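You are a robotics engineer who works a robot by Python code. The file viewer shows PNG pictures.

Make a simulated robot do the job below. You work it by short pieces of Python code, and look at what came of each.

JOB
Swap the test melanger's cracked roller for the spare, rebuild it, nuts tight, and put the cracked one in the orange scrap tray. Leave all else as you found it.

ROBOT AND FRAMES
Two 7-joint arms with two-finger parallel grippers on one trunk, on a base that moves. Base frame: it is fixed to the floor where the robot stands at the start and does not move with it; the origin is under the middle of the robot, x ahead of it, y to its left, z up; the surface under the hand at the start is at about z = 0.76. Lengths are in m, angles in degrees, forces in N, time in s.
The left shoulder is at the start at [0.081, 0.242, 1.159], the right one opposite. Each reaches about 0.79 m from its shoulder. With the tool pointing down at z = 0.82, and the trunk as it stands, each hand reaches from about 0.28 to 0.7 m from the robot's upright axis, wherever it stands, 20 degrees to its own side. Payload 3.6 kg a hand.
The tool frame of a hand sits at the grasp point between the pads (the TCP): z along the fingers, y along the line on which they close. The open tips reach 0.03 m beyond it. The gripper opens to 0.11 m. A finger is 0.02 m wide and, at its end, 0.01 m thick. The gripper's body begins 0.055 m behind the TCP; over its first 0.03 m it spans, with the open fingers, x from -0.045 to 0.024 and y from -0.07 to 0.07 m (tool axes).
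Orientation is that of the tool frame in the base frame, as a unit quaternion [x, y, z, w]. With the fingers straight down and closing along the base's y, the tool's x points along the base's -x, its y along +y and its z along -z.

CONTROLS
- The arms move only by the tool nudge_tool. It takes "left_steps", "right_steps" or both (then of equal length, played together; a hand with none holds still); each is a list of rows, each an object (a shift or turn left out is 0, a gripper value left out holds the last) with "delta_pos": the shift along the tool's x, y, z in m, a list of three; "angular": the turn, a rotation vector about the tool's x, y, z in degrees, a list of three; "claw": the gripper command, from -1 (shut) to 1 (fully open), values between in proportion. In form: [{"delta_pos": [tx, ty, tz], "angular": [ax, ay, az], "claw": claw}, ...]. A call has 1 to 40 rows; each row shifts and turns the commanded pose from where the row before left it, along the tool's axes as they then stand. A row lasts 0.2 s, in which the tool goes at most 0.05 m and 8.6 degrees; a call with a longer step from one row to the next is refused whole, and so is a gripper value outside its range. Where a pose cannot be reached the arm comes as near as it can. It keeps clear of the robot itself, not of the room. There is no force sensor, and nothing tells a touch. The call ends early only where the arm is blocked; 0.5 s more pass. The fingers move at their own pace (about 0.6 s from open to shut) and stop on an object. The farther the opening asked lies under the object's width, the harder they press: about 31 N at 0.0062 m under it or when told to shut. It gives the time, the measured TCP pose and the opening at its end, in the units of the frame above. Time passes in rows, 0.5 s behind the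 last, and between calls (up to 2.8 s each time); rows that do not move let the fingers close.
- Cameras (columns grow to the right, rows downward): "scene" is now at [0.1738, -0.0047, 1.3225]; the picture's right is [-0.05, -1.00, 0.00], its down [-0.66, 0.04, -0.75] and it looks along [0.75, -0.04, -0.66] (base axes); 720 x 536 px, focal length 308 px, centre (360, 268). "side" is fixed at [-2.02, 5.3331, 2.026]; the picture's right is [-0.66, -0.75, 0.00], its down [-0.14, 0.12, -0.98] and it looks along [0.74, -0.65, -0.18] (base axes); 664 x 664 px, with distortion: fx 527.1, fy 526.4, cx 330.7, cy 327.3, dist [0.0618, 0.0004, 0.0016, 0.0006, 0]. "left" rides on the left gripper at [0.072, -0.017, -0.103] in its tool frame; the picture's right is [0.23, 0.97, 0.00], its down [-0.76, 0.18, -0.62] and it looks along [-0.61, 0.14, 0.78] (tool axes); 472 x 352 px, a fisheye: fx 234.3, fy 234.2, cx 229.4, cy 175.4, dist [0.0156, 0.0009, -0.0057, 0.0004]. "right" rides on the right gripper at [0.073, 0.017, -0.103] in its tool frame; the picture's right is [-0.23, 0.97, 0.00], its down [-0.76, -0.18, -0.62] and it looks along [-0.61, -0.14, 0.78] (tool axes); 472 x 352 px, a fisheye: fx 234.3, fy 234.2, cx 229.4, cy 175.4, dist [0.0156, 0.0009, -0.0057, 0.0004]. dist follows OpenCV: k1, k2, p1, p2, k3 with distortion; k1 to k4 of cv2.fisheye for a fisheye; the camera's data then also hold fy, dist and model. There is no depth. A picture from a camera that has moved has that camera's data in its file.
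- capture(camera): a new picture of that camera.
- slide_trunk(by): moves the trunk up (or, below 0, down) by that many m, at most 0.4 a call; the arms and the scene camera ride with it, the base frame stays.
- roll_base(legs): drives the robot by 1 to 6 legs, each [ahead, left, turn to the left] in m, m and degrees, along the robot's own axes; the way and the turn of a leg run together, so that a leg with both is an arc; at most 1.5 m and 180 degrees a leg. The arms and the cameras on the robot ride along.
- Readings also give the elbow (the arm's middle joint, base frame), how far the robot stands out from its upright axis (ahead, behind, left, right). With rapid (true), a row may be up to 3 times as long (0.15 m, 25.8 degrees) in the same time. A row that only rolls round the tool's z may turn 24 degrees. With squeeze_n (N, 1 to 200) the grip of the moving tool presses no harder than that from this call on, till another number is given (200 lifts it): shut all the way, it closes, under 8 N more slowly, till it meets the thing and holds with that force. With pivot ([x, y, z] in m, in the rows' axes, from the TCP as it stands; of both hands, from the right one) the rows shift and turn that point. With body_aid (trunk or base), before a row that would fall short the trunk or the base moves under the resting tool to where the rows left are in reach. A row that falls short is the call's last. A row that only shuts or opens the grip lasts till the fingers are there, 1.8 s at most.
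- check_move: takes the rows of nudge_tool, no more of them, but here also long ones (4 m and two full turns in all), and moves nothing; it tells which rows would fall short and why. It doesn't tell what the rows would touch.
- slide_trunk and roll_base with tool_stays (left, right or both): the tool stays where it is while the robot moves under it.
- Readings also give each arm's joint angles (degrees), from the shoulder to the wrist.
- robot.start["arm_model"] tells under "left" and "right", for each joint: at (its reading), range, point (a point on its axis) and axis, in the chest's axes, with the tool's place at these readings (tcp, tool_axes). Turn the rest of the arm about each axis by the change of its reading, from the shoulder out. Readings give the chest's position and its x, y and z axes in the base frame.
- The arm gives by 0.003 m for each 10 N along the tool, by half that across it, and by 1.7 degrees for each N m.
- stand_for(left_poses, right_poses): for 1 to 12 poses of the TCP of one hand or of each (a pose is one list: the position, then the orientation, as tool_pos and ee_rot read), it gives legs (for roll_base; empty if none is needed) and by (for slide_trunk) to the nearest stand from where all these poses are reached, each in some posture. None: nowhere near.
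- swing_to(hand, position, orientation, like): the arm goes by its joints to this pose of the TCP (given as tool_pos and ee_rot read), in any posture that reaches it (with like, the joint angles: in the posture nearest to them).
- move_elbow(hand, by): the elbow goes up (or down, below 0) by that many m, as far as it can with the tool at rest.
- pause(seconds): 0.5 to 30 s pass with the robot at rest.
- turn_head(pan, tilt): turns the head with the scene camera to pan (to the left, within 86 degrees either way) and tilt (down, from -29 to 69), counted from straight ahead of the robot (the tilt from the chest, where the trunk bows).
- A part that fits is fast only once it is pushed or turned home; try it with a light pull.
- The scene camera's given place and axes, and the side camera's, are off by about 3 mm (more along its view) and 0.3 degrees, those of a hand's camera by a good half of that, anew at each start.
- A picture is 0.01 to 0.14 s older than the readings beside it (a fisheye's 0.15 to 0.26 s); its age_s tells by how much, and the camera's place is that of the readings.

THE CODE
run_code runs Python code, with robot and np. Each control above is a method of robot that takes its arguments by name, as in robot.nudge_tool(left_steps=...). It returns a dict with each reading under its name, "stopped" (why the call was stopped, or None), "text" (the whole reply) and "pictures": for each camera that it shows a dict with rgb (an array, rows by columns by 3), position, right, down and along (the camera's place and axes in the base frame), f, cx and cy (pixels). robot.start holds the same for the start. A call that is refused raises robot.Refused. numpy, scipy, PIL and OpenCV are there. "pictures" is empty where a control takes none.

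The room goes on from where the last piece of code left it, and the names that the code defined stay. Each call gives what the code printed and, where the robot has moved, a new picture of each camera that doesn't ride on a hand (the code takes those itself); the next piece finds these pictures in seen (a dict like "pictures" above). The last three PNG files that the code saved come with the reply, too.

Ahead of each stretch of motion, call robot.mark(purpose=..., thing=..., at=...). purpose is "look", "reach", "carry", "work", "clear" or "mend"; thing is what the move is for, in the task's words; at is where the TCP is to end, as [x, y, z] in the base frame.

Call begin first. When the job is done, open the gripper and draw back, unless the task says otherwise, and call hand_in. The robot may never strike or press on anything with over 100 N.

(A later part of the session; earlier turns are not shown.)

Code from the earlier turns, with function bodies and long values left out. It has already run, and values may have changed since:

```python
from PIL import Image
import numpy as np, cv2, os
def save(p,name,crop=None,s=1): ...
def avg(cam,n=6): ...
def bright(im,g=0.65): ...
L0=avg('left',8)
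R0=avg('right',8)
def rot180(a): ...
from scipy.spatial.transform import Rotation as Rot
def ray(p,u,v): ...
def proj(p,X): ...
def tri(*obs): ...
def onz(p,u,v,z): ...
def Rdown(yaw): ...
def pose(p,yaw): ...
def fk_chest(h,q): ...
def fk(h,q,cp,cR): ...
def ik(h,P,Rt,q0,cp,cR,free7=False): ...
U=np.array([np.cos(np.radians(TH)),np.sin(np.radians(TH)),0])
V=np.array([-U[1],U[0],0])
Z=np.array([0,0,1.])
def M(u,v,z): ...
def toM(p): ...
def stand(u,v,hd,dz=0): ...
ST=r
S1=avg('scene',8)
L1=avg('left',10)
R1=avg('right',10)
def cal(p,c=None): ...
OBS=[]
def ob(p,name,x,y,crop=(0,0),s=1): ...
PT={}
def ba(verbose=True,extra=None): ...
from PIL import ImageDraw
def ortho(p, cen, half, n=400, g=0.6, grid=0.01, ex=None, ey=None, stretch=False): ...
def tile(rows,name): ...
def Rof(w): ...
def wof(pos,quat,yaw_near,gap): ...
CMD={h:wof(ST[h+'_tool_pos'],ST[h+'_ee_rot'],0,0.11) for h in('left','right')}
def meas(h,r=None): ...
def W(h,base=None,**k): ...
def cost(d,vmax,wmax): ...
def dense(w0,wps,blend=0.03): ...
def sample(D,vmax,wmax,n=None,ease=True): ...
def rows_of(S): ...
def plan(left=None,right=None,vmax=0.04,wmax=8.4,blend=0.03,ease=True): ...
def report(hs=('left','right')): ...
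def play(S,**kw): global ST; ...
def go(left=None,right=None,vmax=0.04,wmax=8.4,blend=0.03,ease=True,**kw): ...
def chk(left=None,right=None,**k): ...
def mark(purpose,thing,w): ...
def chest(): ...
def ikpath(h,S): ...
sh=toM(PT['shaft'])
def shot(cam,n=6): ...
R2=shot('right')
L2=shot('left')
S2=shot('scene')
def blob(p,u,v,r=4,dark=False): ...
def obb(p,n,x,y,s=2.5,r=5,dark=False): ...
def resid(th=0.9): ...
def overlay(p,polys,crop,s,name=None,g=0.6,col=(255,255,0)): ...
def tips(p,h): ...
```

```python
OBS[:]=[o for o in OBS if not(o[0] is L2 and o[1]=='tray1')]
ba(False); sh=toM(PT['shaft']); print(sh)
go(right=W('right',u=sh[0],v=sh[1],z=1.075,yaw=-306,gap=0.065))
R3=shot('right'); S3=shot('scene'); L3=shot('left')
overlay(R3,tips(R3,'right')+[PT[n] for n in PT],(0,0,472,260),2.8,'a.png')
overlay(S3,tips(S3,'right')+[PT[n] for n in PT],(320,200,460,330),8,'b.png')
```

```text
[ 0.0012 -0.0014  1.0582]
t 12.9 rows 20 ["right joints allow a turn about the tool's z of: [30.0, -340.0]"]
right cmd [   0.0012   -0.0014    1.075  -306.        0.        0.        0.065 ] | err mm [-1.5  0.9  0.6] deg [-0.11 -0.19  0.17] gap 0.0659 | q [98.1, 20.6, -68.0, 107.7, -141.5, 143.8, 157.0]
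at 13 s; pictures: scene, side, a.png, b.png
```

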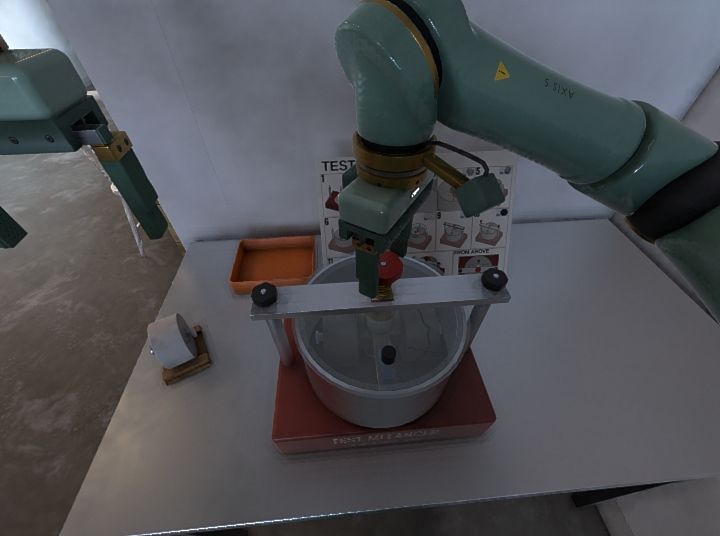

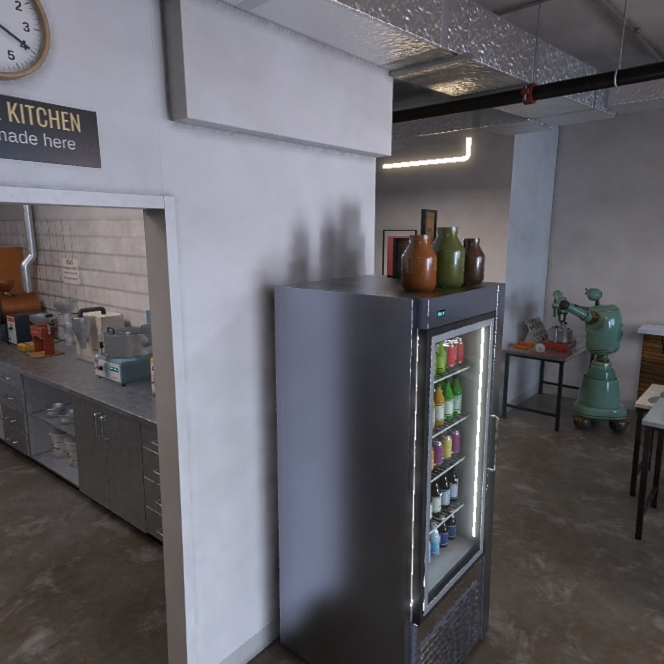

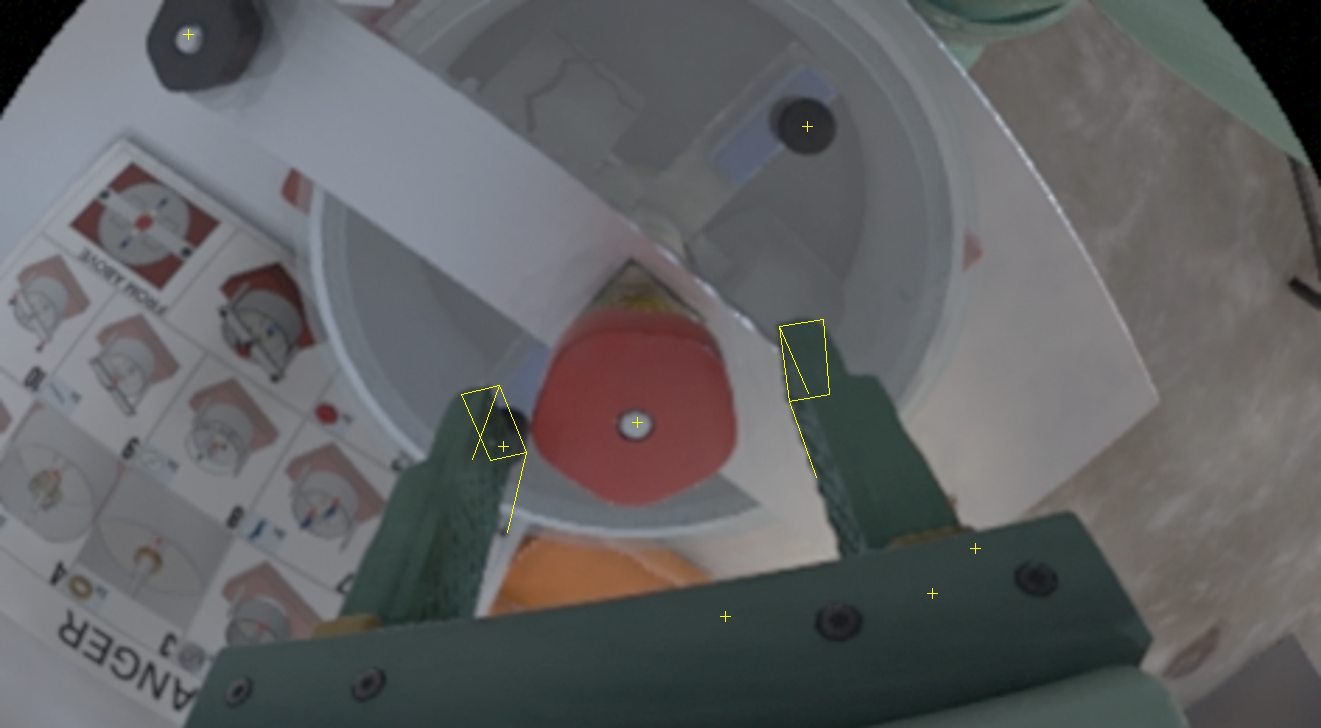

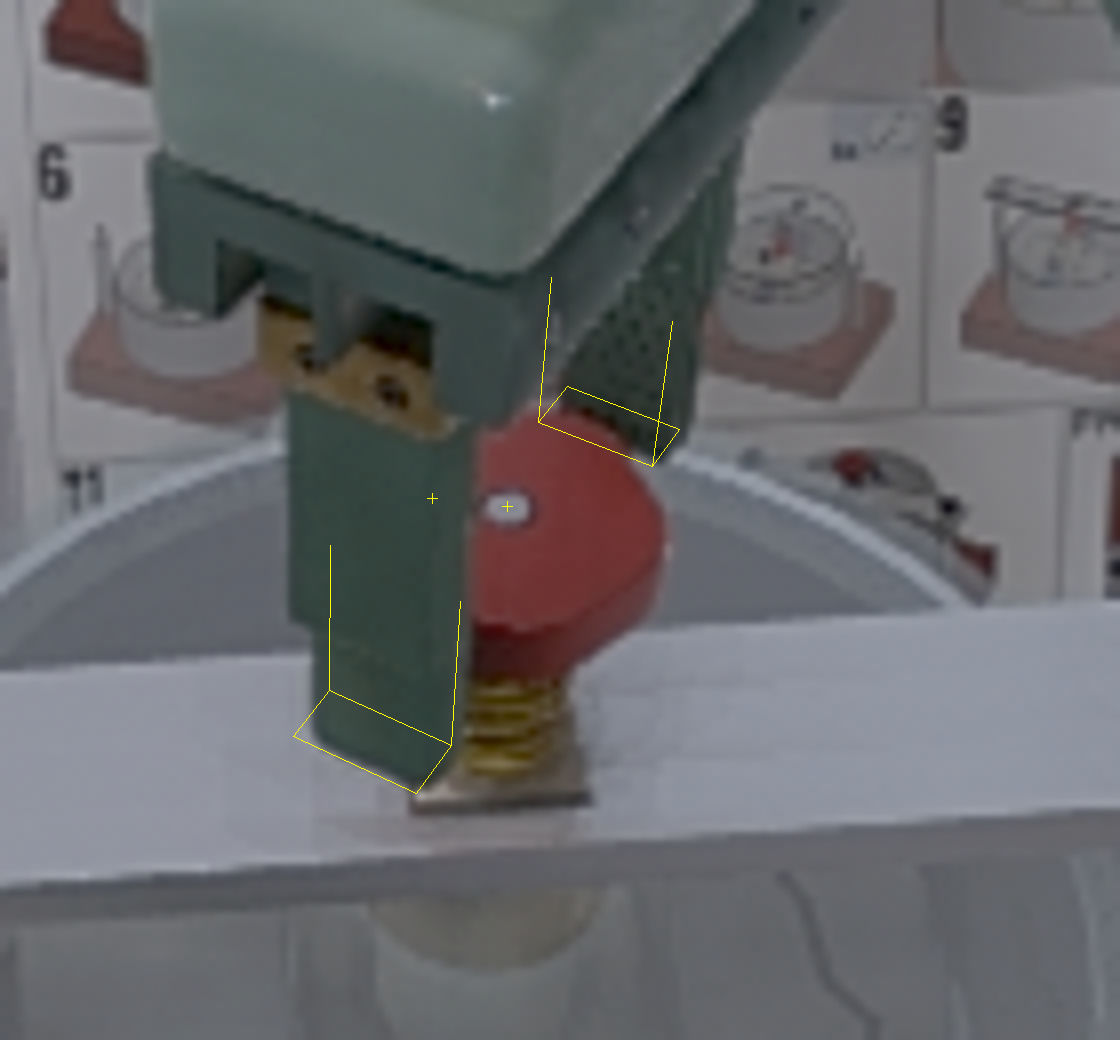

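```python
obb(R3,'shaft',635,426,s=2.8,r=8); obb(R3,'studR',188,39,s=2.8,r=7); ob(R3,'pegN',807,126,s=2.8)
ba(); resid()
def intool(p,h,X,w=None):
    w=p['w'][h] if w is None else w
    return Rof(w).inv().apply(np.asarray(X)-M(*w[:3]))
for p in (R2,R3):
    print('cam in tool (reading)',intool(p,'right',p['position']),'(cmd)',intool(p,'right',p['position'],p['cmd']['right']))
X=onz(cal(R3),*OBS[-3][2:],PT['shaft'][2]); print(toM(X),intool(R3,'right',X))
Rm=Rof(R3['w']['right'])
Image.fromarray(ortho(R3,X,0.04,800,grid=0.005,ex=Rm.apply([0,1,0]),ey=Rm.apply([1,0,0]))).save('a.png')
```

```text
shaft 227.17 151.87 given 226.7857142857143 152.14285714285714
studR 67.23 14.05 given 67.14285714285715 13.928571428571429
brNL [0.4949 0.0074 1.0019] [-0.017   0.1642  1.0019] [1.6 0.9 2.3]
brNR [ 0.541  -0.3187  1.0058] [-0.0237 -0.165   1.0058] [1.  0.8 2. ]
pegF [ 0.613  -0.1419  0.9856] [ 0.0757 -0.002   0.9856] [0.6 0.5 1.9]
pegN [ 0.4662 -0.1647  0.9844] [-0.0729 -0.0011  0.9844] [0.4 0.4 1.6]
shaft [ 0.5397 -0.1532  1.058 ] [ 0.0015 -0.0014  1.058 ] [0.4 0.3 1.5]
studL [ 0.5173 -0.0069  1.022 ] [0.0028 0.1465 1.022 ] [0.5 0.6 1.6]
studR [ 0.5619 -0.299   1.0228] [ 0.0001 -0.1489  1.0228] [0.5 0.6 1.7]
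tray1 [0.7181 0.178  0.7983] [0.2305 0.297  0.7983] [3.8 2.  5.1]
scene [ 1.  -1.3  1.3] [-0.09  0.1   0.16]
left [ 1.5  0.2 -2.1] [-0.17  0.14  0.11]
right [ 0.3 -2.4 -0. ] [-0.12 -0.01  0.14]
rms 0.22724325609779597 max 0.7321095847348289
cam in tool (reading) [ 0.0719  0.0174 -0.1044] (cmd) [ 0.0716  0.0176 -0.1048]
cam in tool (reading) [ 0.0734  0.0163 -0.1046] (cmd) [ 0.0736  0.0178 -0.1052]
[ 0.0016 -0.0013  1.058 ] [-0.0004 -0.0021  0.0175]
at 13 s; pictures: a.png
```

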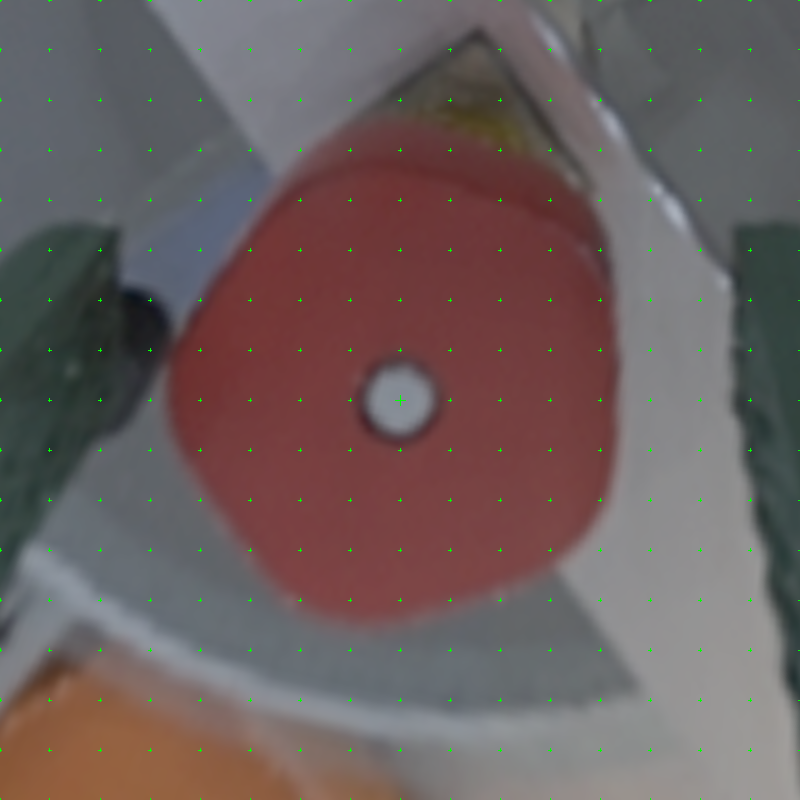

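```python
def camT(p):
    B=np.array([p['right'],p['down'],p['along']]).T; return np.array(p['position']),Rot.from_matrix(B)
def rel(p,pos,Rm):
    c,Rc=camT(p); return Rm.inv().apply(c-np.array(pos)),(Rm.inv()*Rc)
st0=robot.start
for h,lst in (('right',[(R0,st0['right_tool_pos'],Rot.from_quat(st0['right_ee_rot'])),(R1,[0.4948,-0.3128,1.2751],Rot.from_quat([-0.08,0.997,0,-0.001]))]+[(p,M(*p['w']['right'][:3]),Rof(p['w']['right'])) for p in(R2,R3)]+[(p,M(*p['cmd']['right'][:3]),Rof(p['cmd']['right'])) for p in(R2,R3)]),
              ('left',[(L0,st0['left_tool_pos'],Rot.from_quat(st0['left_ee_rot'])),(L1,[0.4938,-0.0064,1.2504],Rot.from_quat([-0.081,0.997,0,0]))]+[(p,M(*p['w']['left'][:3]),Rof(p['w']['left'])) for p in(L2,L3)]+[(p,M(*p['cmd']['left'][:3]),Rof(p['cmd']['left'])) for p in(L2,L3)])):
    for a in lst:
        t,Rr=rel(*a); print(h,t,Rr.as_euler('ZYX',degrees=True).round(2))
print(L2['position'],L3['position'],L2['w']['left'],L3['w']['left'])
```

```text
right [ 0.0738  0.0168 -0.1045] [103.05   0.15 -38.67]
right [ 0.0727  0.0167 -0.104 ] [103.08  -0.03 -38.49]
right [ 0.0719  0.0174 -0.1044] [103.15  -0.01 -38.64]
right [ 0.0734  0.0163 -0.1046] [103.08  -0.09 -38.5 ]
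right [ 0.0716  0.0176 -0.1048] [102.98  -0.04 -38.87]
right [ 0.0736  0.0178 -0.1052] [103.19   0.16 -38.47]
left [ 0.074  -0.0177 -0.102 ] [ 76.83   0.1  -38.61]
left [ 0.074  -0.018  -0.1031] [ 76.98   0.01 -38.54]
left [ 0.073  -0.0171 -0.1028] [ 76.96   0.04 -38.52]
left [ 0.073  -0.0172 -0.1028] [ 76.96   0.03 -38.52]
left [ 0.0748 -0.0189 -0.1041] [ 76.87   0.04 -38.52]
left [ 0.0748 -0.0188 -0.1041] [ 76.87   0.03 -38.52]
[0.4043 0.0807 1.2741] [0.4043 0.0808 1.2741] [-0.0218  0.2683  1.1713  0.0894  0.      0.      0.1098] [-0.0217  0.2685  1.1713  0.0894  0.      0.      0.1098]
at 13 s; pictures: none, as the robot has not moved
```

```python
def grip(left=None,right=None,**kw):
    S={h:np.array([CMD[h],W(h,gap=g)]) for h,g in(('left',left),('right',right)) if g is not None}
    return play(S,**kw)
def cat(*SS):
    return {h:np.vstack([SS[0][h]]+[s[h][1:] for s in SS[1:]]) for h in SS[0]}
def seq(*steps):
    # steps: dicts of plan() arguments, or ('grip',{hand:gap}); returns one row list
    keep={h:CMD[h].copy() for h in CMD}; out=[]
    for s in steps:
        if isinstance(s,tuple): S={h:np.array([CMD[h],W(h,gap=g)]) for h,g in s[1].items()}
        else:
            s=dict(s)
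            for h in('left','right'):
                if isinstance(s.get(h),dict): s[h]=W(h,**s[h])
                elif isinstance(s.get(h),list) and isinstance(s[h][0],dict):
                    l=[]; b=CMD[h]
                    for k in s[h]: b=W(h,b,**k); l.append(b)
                    s[h]=l
            S=plan(**s)
        for h in S: CMD[h]=S[h][-1].copy()
        out.append(S)
    hs={h for S in out for h in S}; cur={h:keep[h] for h in hs}
    for S in out:
        n=len(next(iter(S.values())))
        for h in hs:
            if h not in S: S[h]=np.tile(cur[h],(n,1))
            cur[h]=S[h][-1]
    CMD.update(keep); return cat(*out)
mark('work','red knob: unscrew',[0.0024,-0.0018,1.077])
play(seq(dict(right=dict(u=0.0024,v=-0.0018,gap=0.055)),('grip',{'right':0})))
try:
    play(seq(dict(right=dict(dyaw=324,dz=0.002),wmax=18)))
except robot.Refused as e:
    print('refused',e); play(seq(dict(right=dict(dyaw=324),wmax=18)))
R4=shot('right'); S4=shot('scene'); L4=shot('left')
overlay(R4,[PT[n] for n in PT],(100,40,372,230),4.5,'a.png')
overlay(S4,[PT[n] for n in PT],(320,200,460,330),8,'b.png')
```

```text
t 13.9 rows 2 ["right joints allow a turn about the tool's z of: [30.0, -340.0]"]
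right cmd [   0.0024   -0.0018    1.075  -306.        0.        0.        0.    ] | err mm [-0.4 -0.3  0.7] deg [-0.11 -0.15  0.06] gap 0.0448 | q [98.1, 20.8, -68.1, 107.6, -141.5, 143.6, 156.8]
t 18.4 rows 20 ["right joints allow a turn about the tool's z of: [350.0, -20.0]"]
right cmd [ 0.0024 -0.0018  1.077  18.      0.      0.      0.    ] | err mm [-1.8  0.3 -0.7] deg [ 0.23 -0.24  0.1 ] gap 0.0447 | q [124.4, 23.7, -97.8, 107.6, -100.1, 103.3, -149.1]
at 18 s; pictures: scene, side, a.png, b.png
```

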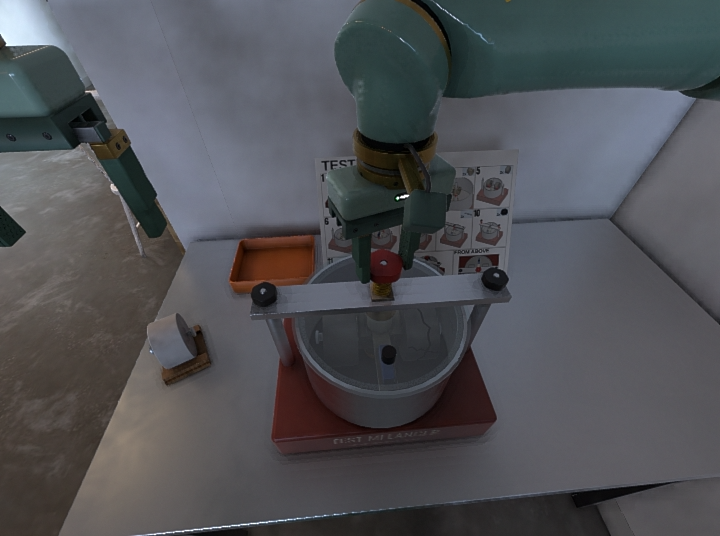

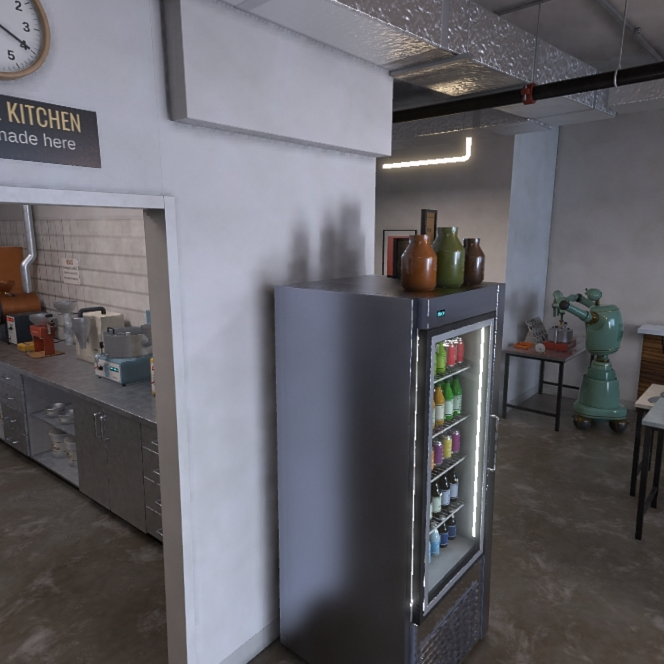

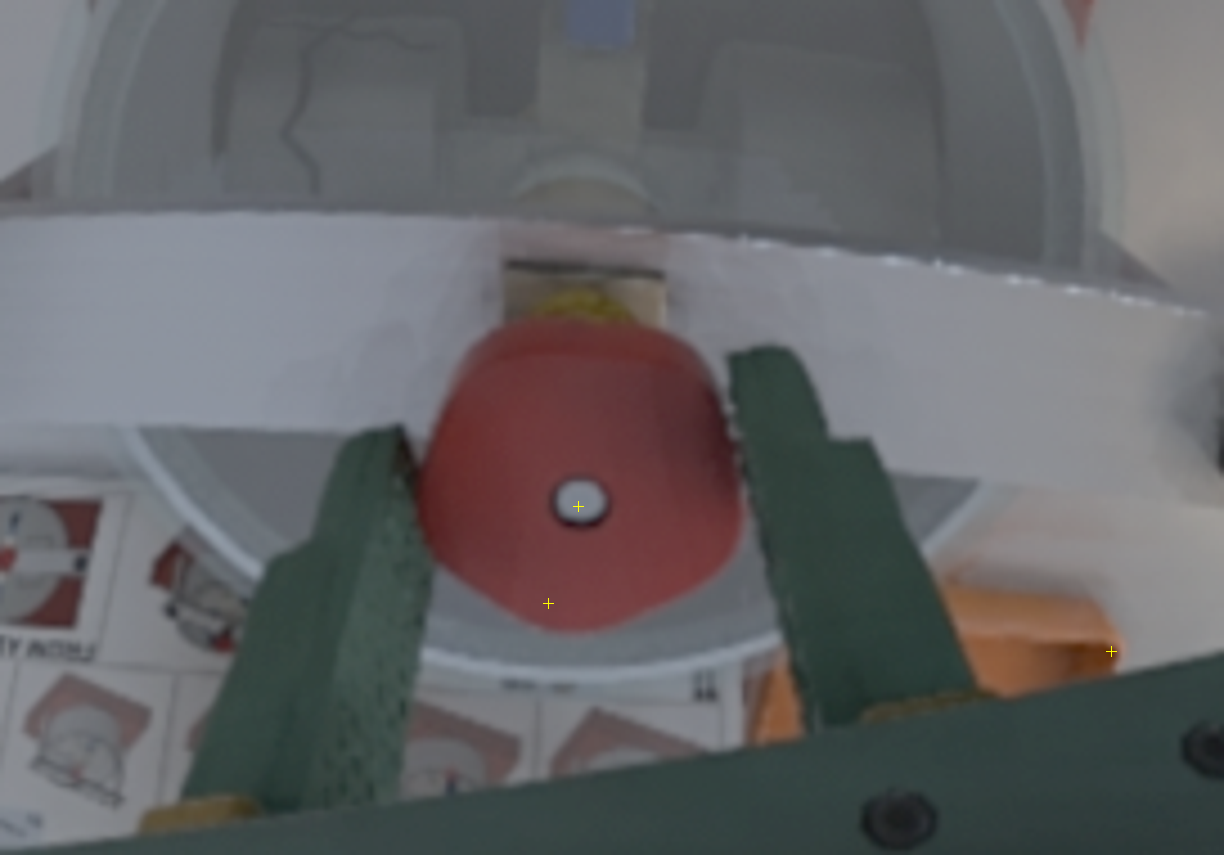

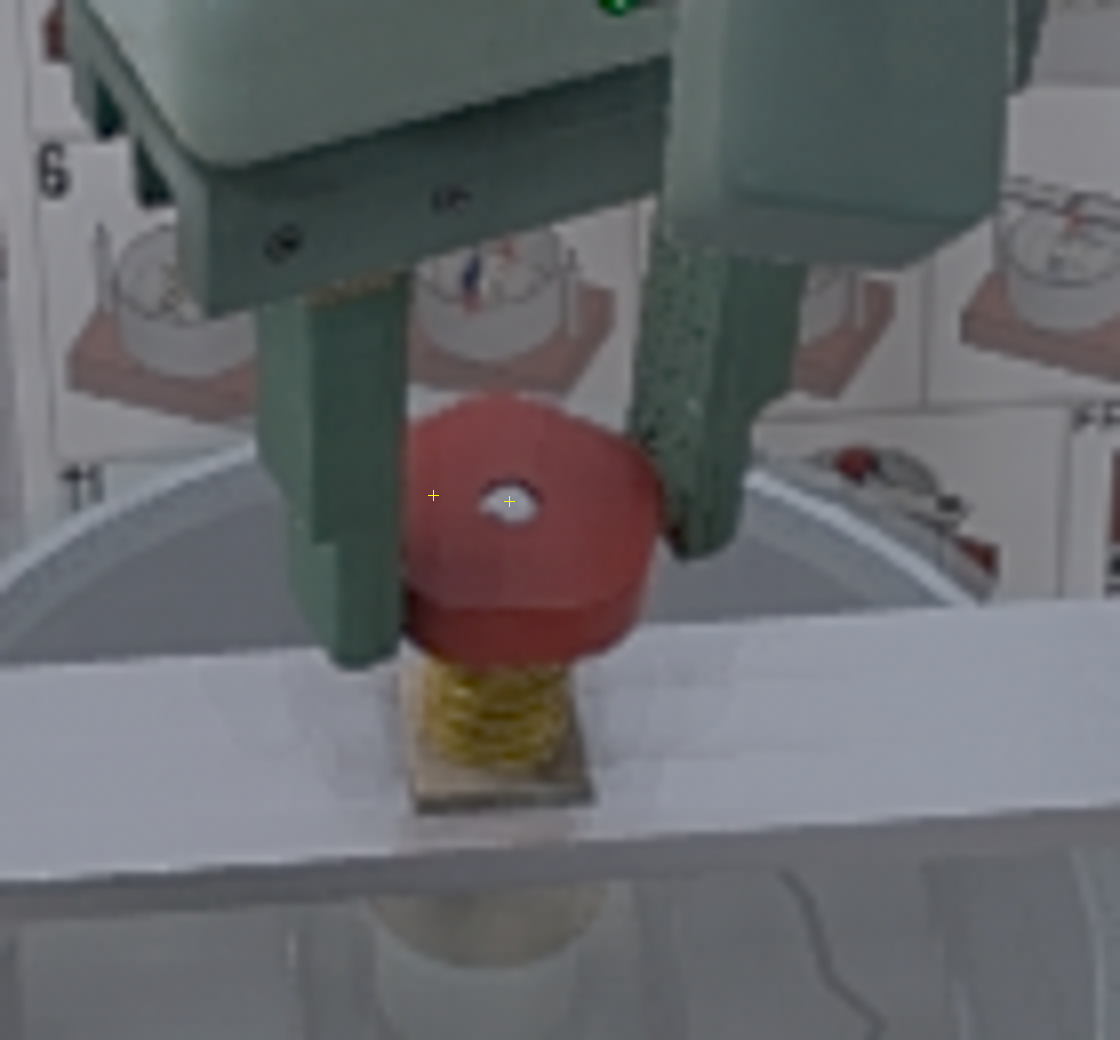

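```python
REL={'right':[rel(R0,st0['right_tool_pos'],Rot.from_quat(st0['right_ee_rot']))]+[rel(p,M(*p['w']['right'][:3]),Rof(p['w']['right'])) for p in(R2,R3,R4)],
     'left':[rel(L0,st0['left_tool_pos'],Rot.from_quat(st0['left_ee_rot']))]+[rel(p,M(*p['w']['left'][:3]),Rof(p['w']['left'])) for p in(L2,)]}
def wcam(p):
    h=p['cam']; t=np.mean([a[0] for a in REL[h]],0); Rr=Rot.concatenate([a[1] for a in REL[h]]).mean()
    c,Rc=camT(p); Rm=Rc*Rr.inv(); return wof(c-Rm.apply(t),Rm.as_quat(),p['cmd'][h][3],p['w'][h][6])
for p in(R2,R3,R4): print(wcam(p),'| cam-cmd',((wcam(p)-p['cmd']['right'])*1000)[:3].round(1),'read-cmd',((p['w']['right']-p['cmd']['right'])*1000)[:3].round(1))
print([a[0] for a in REL['right']])
tile([[ortho(p,PT['shaft']-0.025*Z,0.04,560,ex=e,ey=Z,grid=0.005) for p,e in ((S2,-V),(S4,-V))],[ortho(p,PT['shaft']-0.025*Z,0.04,560,ex=e,ey=Z,grid=0.005) for p,e in ((L2,U),(L4,U))]],'a.png')
```

```text
[   0.0014   -0.0045    1.141  -149.86     -0.256    -0.0142    0.0852] | cam-cmd [-1.4 -1.5  1. ] read-cmd [-0.5 -0.6  0.7]
[   0.       -0.0013    1.0759 -306.0762   -0.2082    0.0063    0.0659] | cam-cmd [-1.2  0.1  0.9] read-cmd [-1.5  0.9  0.6]
[ 0.0002 -0.0013  1.0753 18.1619 -0.195   0.1235  0.0447] | cam-cmd [-2.2  0.5 -1.7] read-cmd [-1.8  0.3 -0.7]
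[array([ 0.0738,  0.0168, -0.1045]), array([ 0.0719,  0.0174, -0.1044]), array([ 0.0734,  0.0163, -0.1046]), array([ 0.0735,  0.0173, -0.1031])]
at 18 s; pictures: a.png
```

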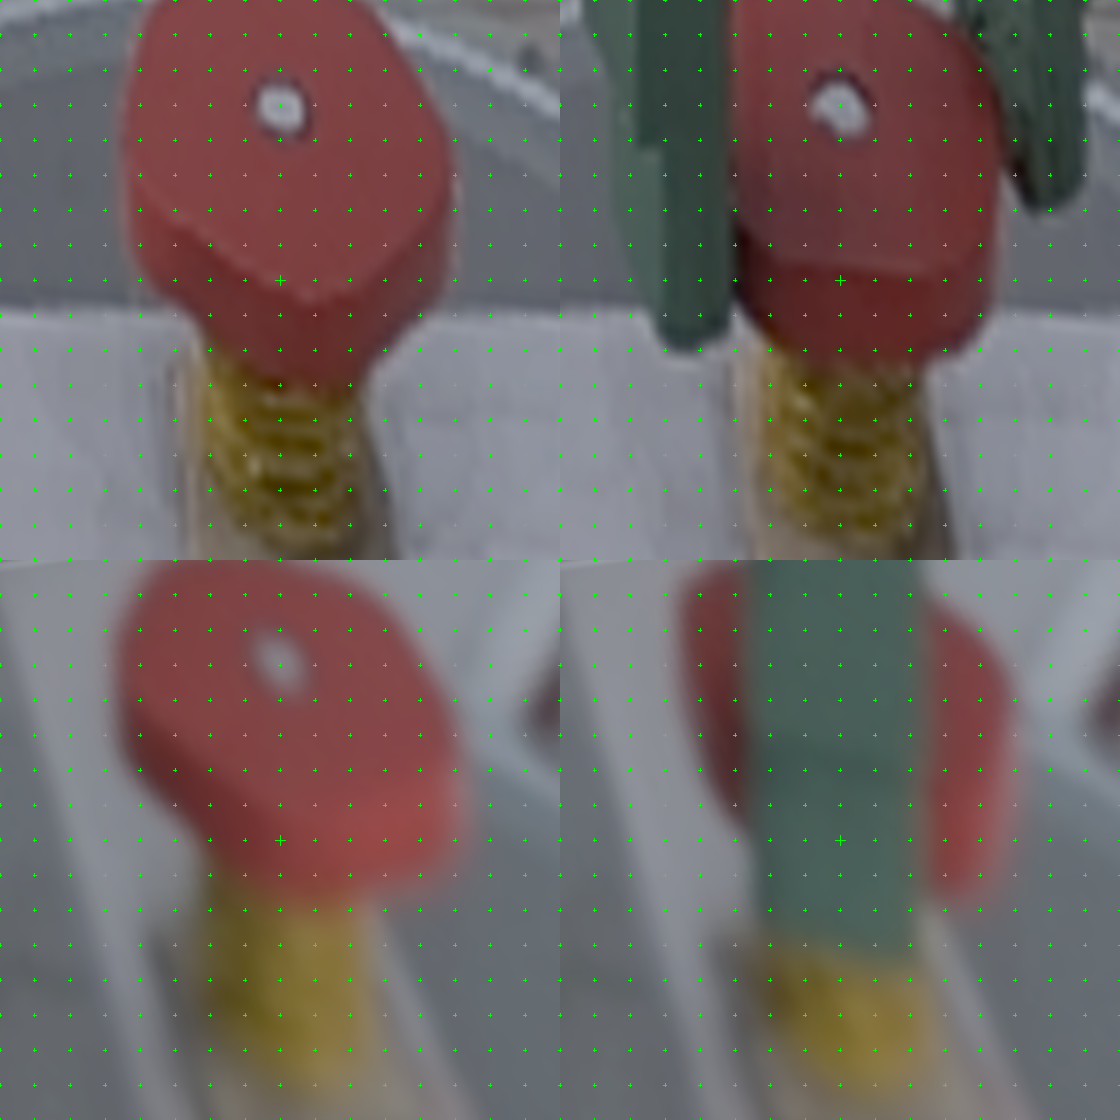

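```python
go(right=W('right',dz=0.004),vmax=0.004)
R5=shot('right'); print(wcam(R5))
overlay(R5,[PT[n] for n in PT],(100,40,372,230),4.5,'a.png')
```

```text
t 18.7 rows 1 ["right joints allow a turn about the tool's z of: [350.0, -20.0]"]
right cmd [ 0.0024 -0.0018  1.081  18.      0.      0.      0.    ] | err mm [-1.8  0.3 -4.7] deg [ 0.34 -0.12  0.11] gap 0.0447 | q [124.5, 23.7, -97.7, 107.7, -100.0, 103.3, -149.1]
[ 0.0001 -0.0013  1.0753 18.2044 -0.2086  0.1154  0.0447]
at 19 s; pictures: scene, side, a.png
```

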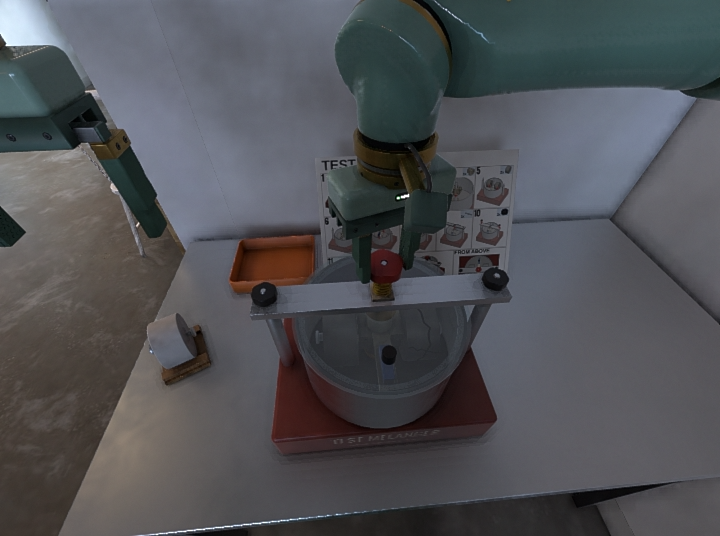

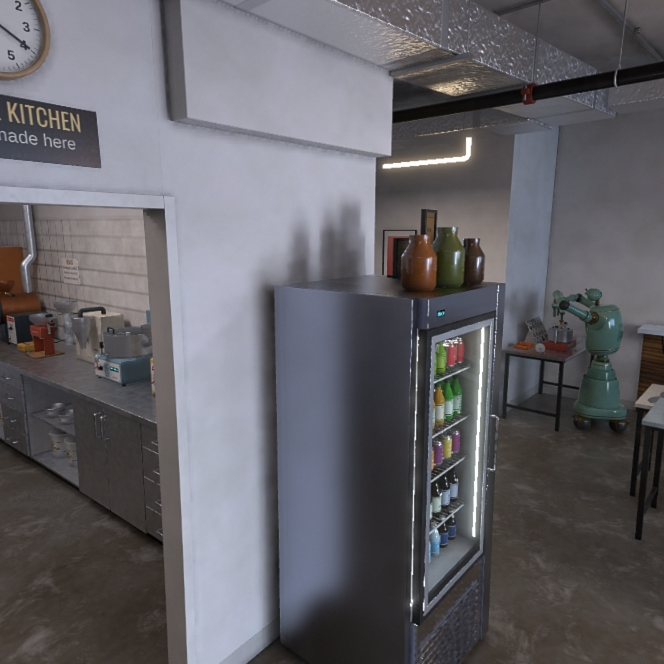

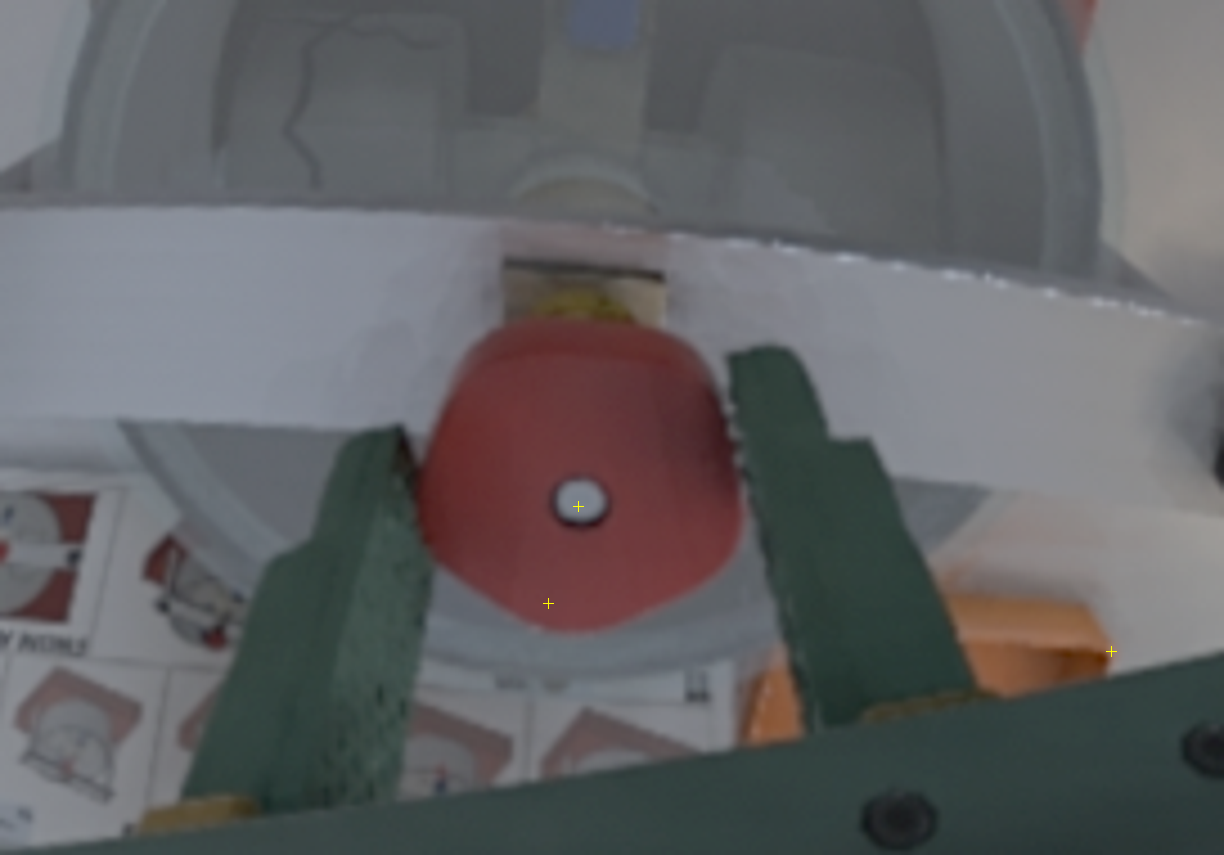

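```python
KZ=[1.0758]  # neutral hand height on the knob after each stroke
def knob_stroke():
    z=KZ[-1]
    play(seq(dict(right=dict(z=z,gap=0.0)),('grip',{'right':0.062}),dict(right=dict(yaw=-306,u=0.0024,v=-0.0016),wmax=23),('grip',{'right':0})))
    z0=meas('right')[2]
    play(seq(dict(right=dict(yaw=18,z=z+0.0055),wmax=20)))
    m=meas('right'); print('rise',m[2]-z0,'lag',m[2]-CMD['right'][2]); return m[2]-z0,m[2]-CMD['right'][2]
rise,lag=knob_stroke()
R6=shot('right'); print(wcam(R6))
overlay(R6,[PT[n] for n in PT],(100,40,372,230),4.5,'a.png')
```

```text
t 23.8 rows 19 ["right joints allow a turn about the tool's z of: [30.0, -340.0]"]
right cmd [   0.0024   -0.0016    1.0758 -306.        0.        0.        0.    ] | err mm [-1.9  0.   0.4] deg [-0.27 -0.04  0.11] gap 0.0448 | q [99.4, 21.1, -69.4, 107.4, -138.7, 141.1, 158.7]
t 27.8 rows 18 ["right joints allow a turn about the tool's z of: [350.0, -20.0]"]
right cmd [ 0.0024 -0.0016  1.0813 18.      0.      0.      0.    ] | err mm [-2.1  1.6 -3.7] deg [ 0.09 -0.12  0.11] gap 0.0448 | q [124.2, 23.7, -98.1, 107.5, -100.2, 103.0, -148.9]
rise 0.0013999999999998458 lag -0.0037000000000002586
[ 0.001  -0.0004  1.0778 18.0182 -0.1129  0.1194  0.0448]
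at 28 s; pictures: scene, side, a.png
```

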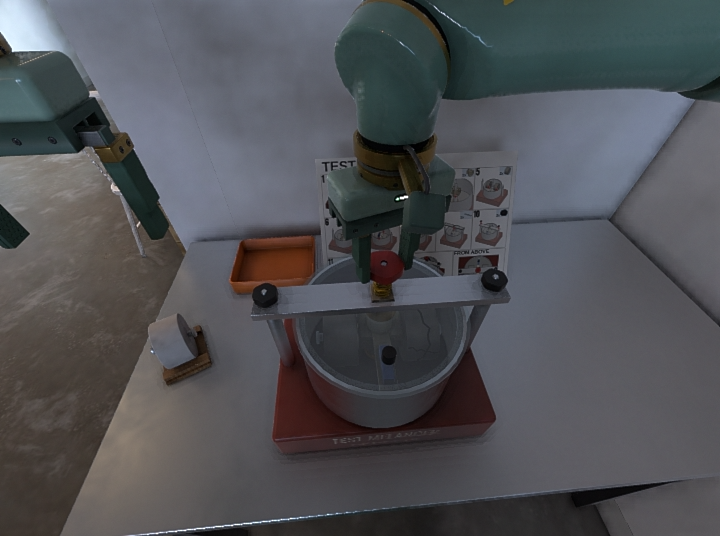

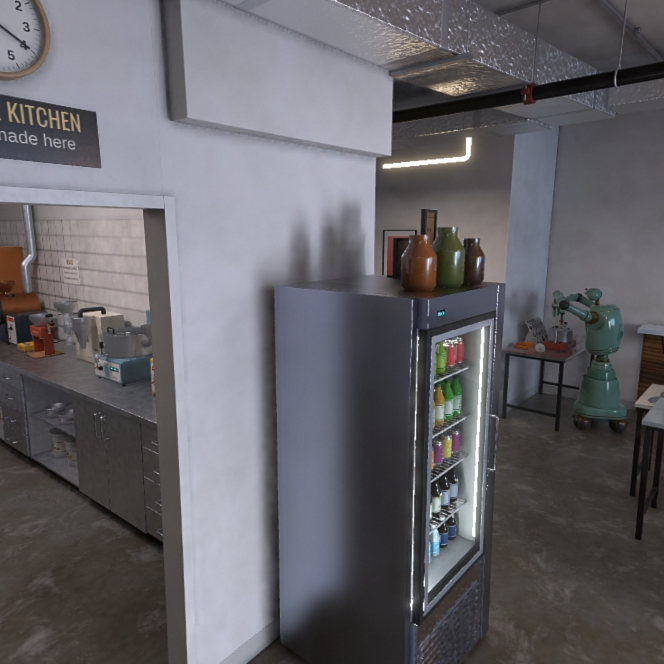

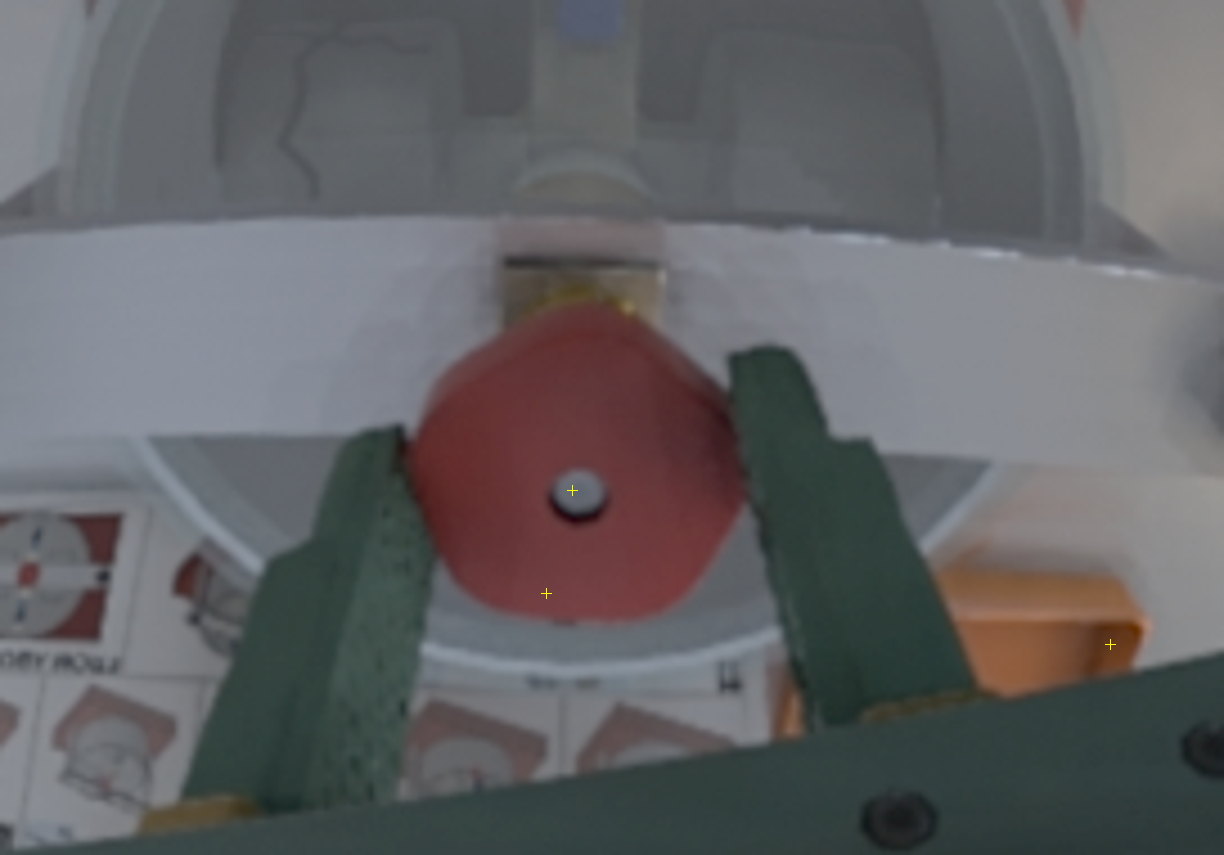

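```python
NK=2
while NK<5:
    KZ.append(1.075+0.0012*NK); rise,lag=knob_stroke(); NK+=1
    if lag>-0.0015: break
print('strokes',NK)
R7=shot('right'); print(wcam(R7))
overlay(R7,[PT[n] for n in PT],(100,40,372,230),4.5,'a.png')
```

```text
t 32.9 rows 19 ["right joints allow a turn about the tool's z of: [30.0, -340.0]"]
right cmd [   0.0024   -0.0016    1.0774 -306.        0.        0.        0.    ] | err mm [-0.1 -0.2  0.5] deg [ 0.05 -0.04  0.11] gap 0.0448 | q [100.2, 21.4, -70.2, 107.4, -137.0, 139.5, 159.5]
t 36.9 rows 18 ["right joints allow a turn about the tool's z of: [350.0, -20.0]"]
right cmd [ 0.0024 -0.0016  1.0829 18.      0.      0.      0.    ] | err mm [-1.1  0.2 -4.6] deg [ 0.34 -0.14  0.33] gap 0.0448 | q [125.2, 23.7, -97.9, 107.4, -99.4, 103.4, -149.5]
rise 0.00039999999999995595 lag -0.0045999999999999375
t 41.9 rows 19 ["right joints allow a turn about the tool's z of: [30.0, -340.0]"]
right cmd [   0.0024   -0.0016    1.0786 -306.        0.        0.        0.    ] | err mm [-0.8  0.9  0. ] deg [-0.02 -0.04  0.11] gap 0.0448 | q [100.4, 21.3, -70.2, 107.4, -137.1, 139.7, 159.6]
t 45.9 rows 18 ["right joints allow a turn about the tool's z of: [350.0, -20.0]"]
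right cmd [ 0.0024 -0.0016  1.0841 18.      0.      0.      0.    ] | err mm [-1.9 -0.  -5.8] deg [0.68 0.   0.  ] gap 0.0448 | q [125.5, 23.6, -98.3, 107.4, -99.1, 103.1, -149.7]
rise -0.00029999999999996696 lag -0.005800000000000027
t 50.9 rows 19 ["right joints allow a turn about the tool's z of: [30.0, -340.0]"]
right cmd [   0.0024   -0.0016    1.0798 -306.        0.        0.        0.    ] | err mm [-1.4 -1.1 -1.6] deg [-0.02  0.17  0.19] gap 0.0448 | q [101.6, 21.7, -71.1, 107.5, -135.0, 138.1, 160.7]
t 55.0 rows 18 ["right joints allow a turn about the tool's z of: [350.0, -20.0]"]
right cmd [ 0.0024 -0.0016  1.0853 18.      0.      0.      0.    ] | err mm [-1.9 -1.1 -3. ] deg [ 0.46 -0.36  0.2 ] gap 0.0448 | q [125.7, 23.6, -98.2, 106.9, -98.7, 103.4, -150.2]
rise 0.0040999999999999925 lag -0.0029999999999998916
strokes 5
[ 0.0011 -0.0028  1.0827 18.3882 -0.3886  0.0459  0.0448]
at 55 s; pictures: scene, side, a.png
```

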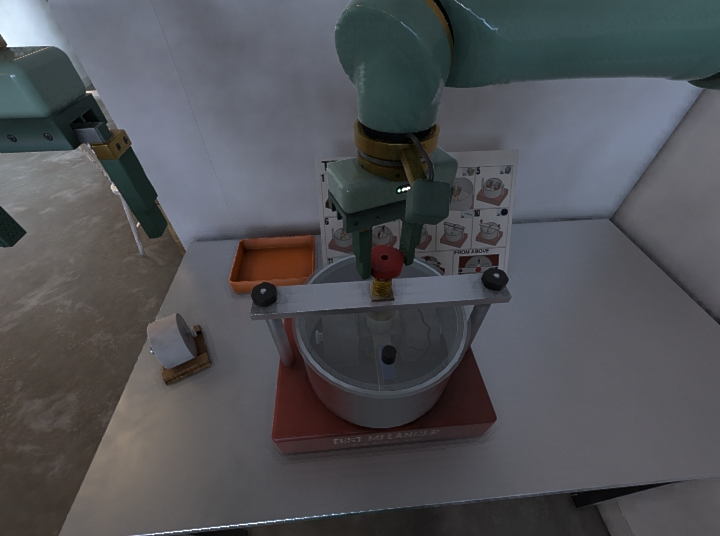

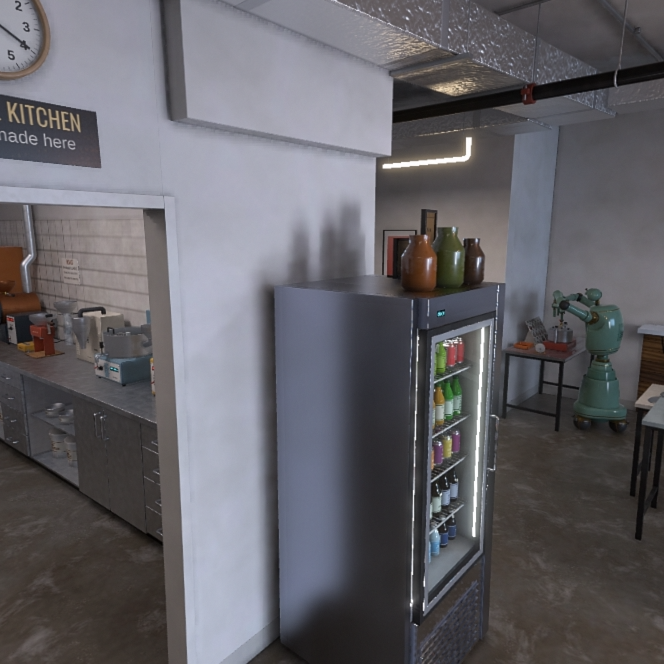

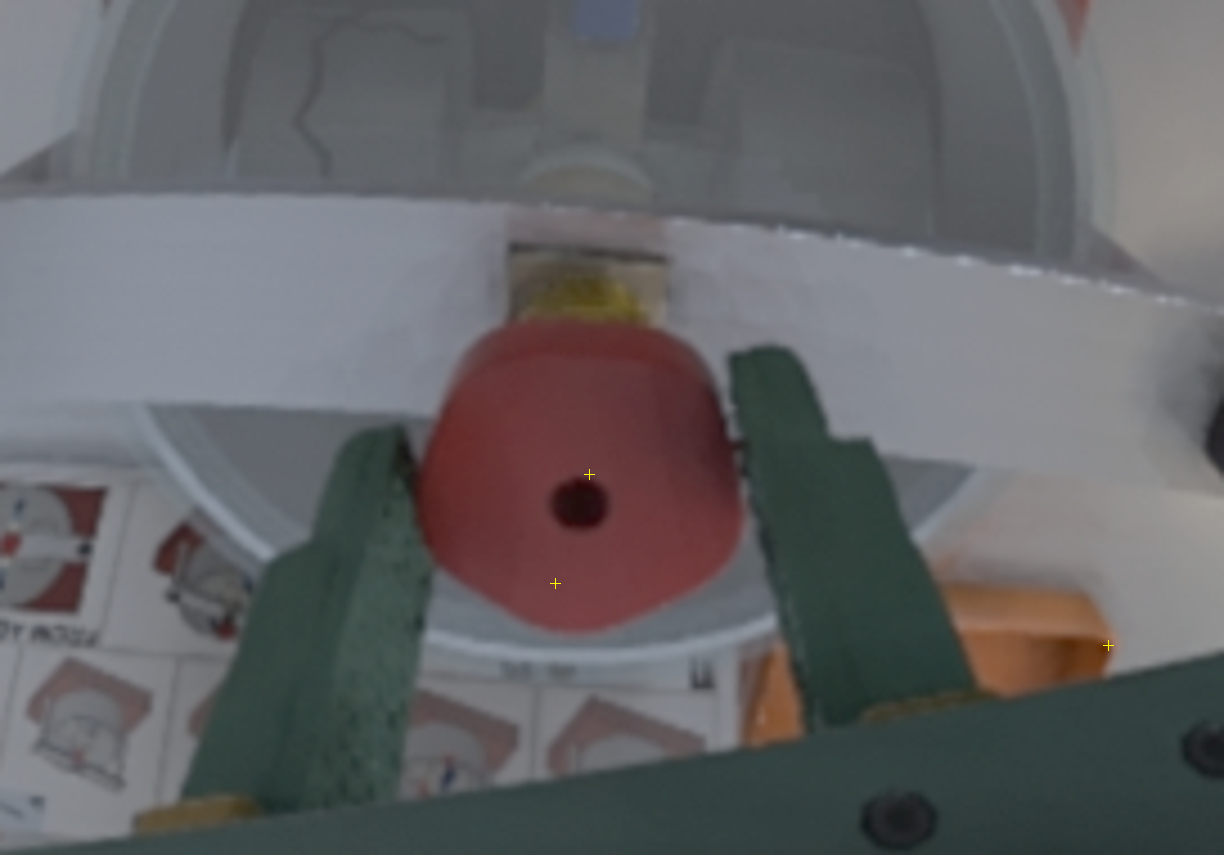

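```python
R7=shot('right'); S7=shot('scene'); print(wcam(R7))
z0=meas('right')[2]
go(right=W('right',dz=0.004),vmax=0.002)
print('rise',meas('right')[2]-z0)
R8=shot('right'); S8=shot('scene'); print(wcam(R8))
tile([[ortho(p,PT['shaft']-0.02*Z,0.04,450,ex=-V,ey=Z,grid=0.005) for p in (S4,S7,S8)]],'a.png')
```

```text
[ 0.0011 -0.0028  1.0827 18.3882 -0.3886  0.0459  0.0448]
t 55.6 rows 2 ["right joints allow a turn about the tool's z of: [350.0, -20.0]"]
right cmd [ 0.0024 -0.0016  1.0893 18.      0.      0.      0.    ] | err mm [-1.  -0.  -0.3] deg [ 0.23 -0.25  0.21] gap 0.0448 | q [126.2, 23.6, -98.1, 106.5, -98.5, 103.9, -150.5]
rise 0.006699999999999928
[ 0.0019 -0.0023  1.0866 18.1693 -0.4048  0.0756  0.0448]
at 56 s; pictures: scene, side, a.png
```

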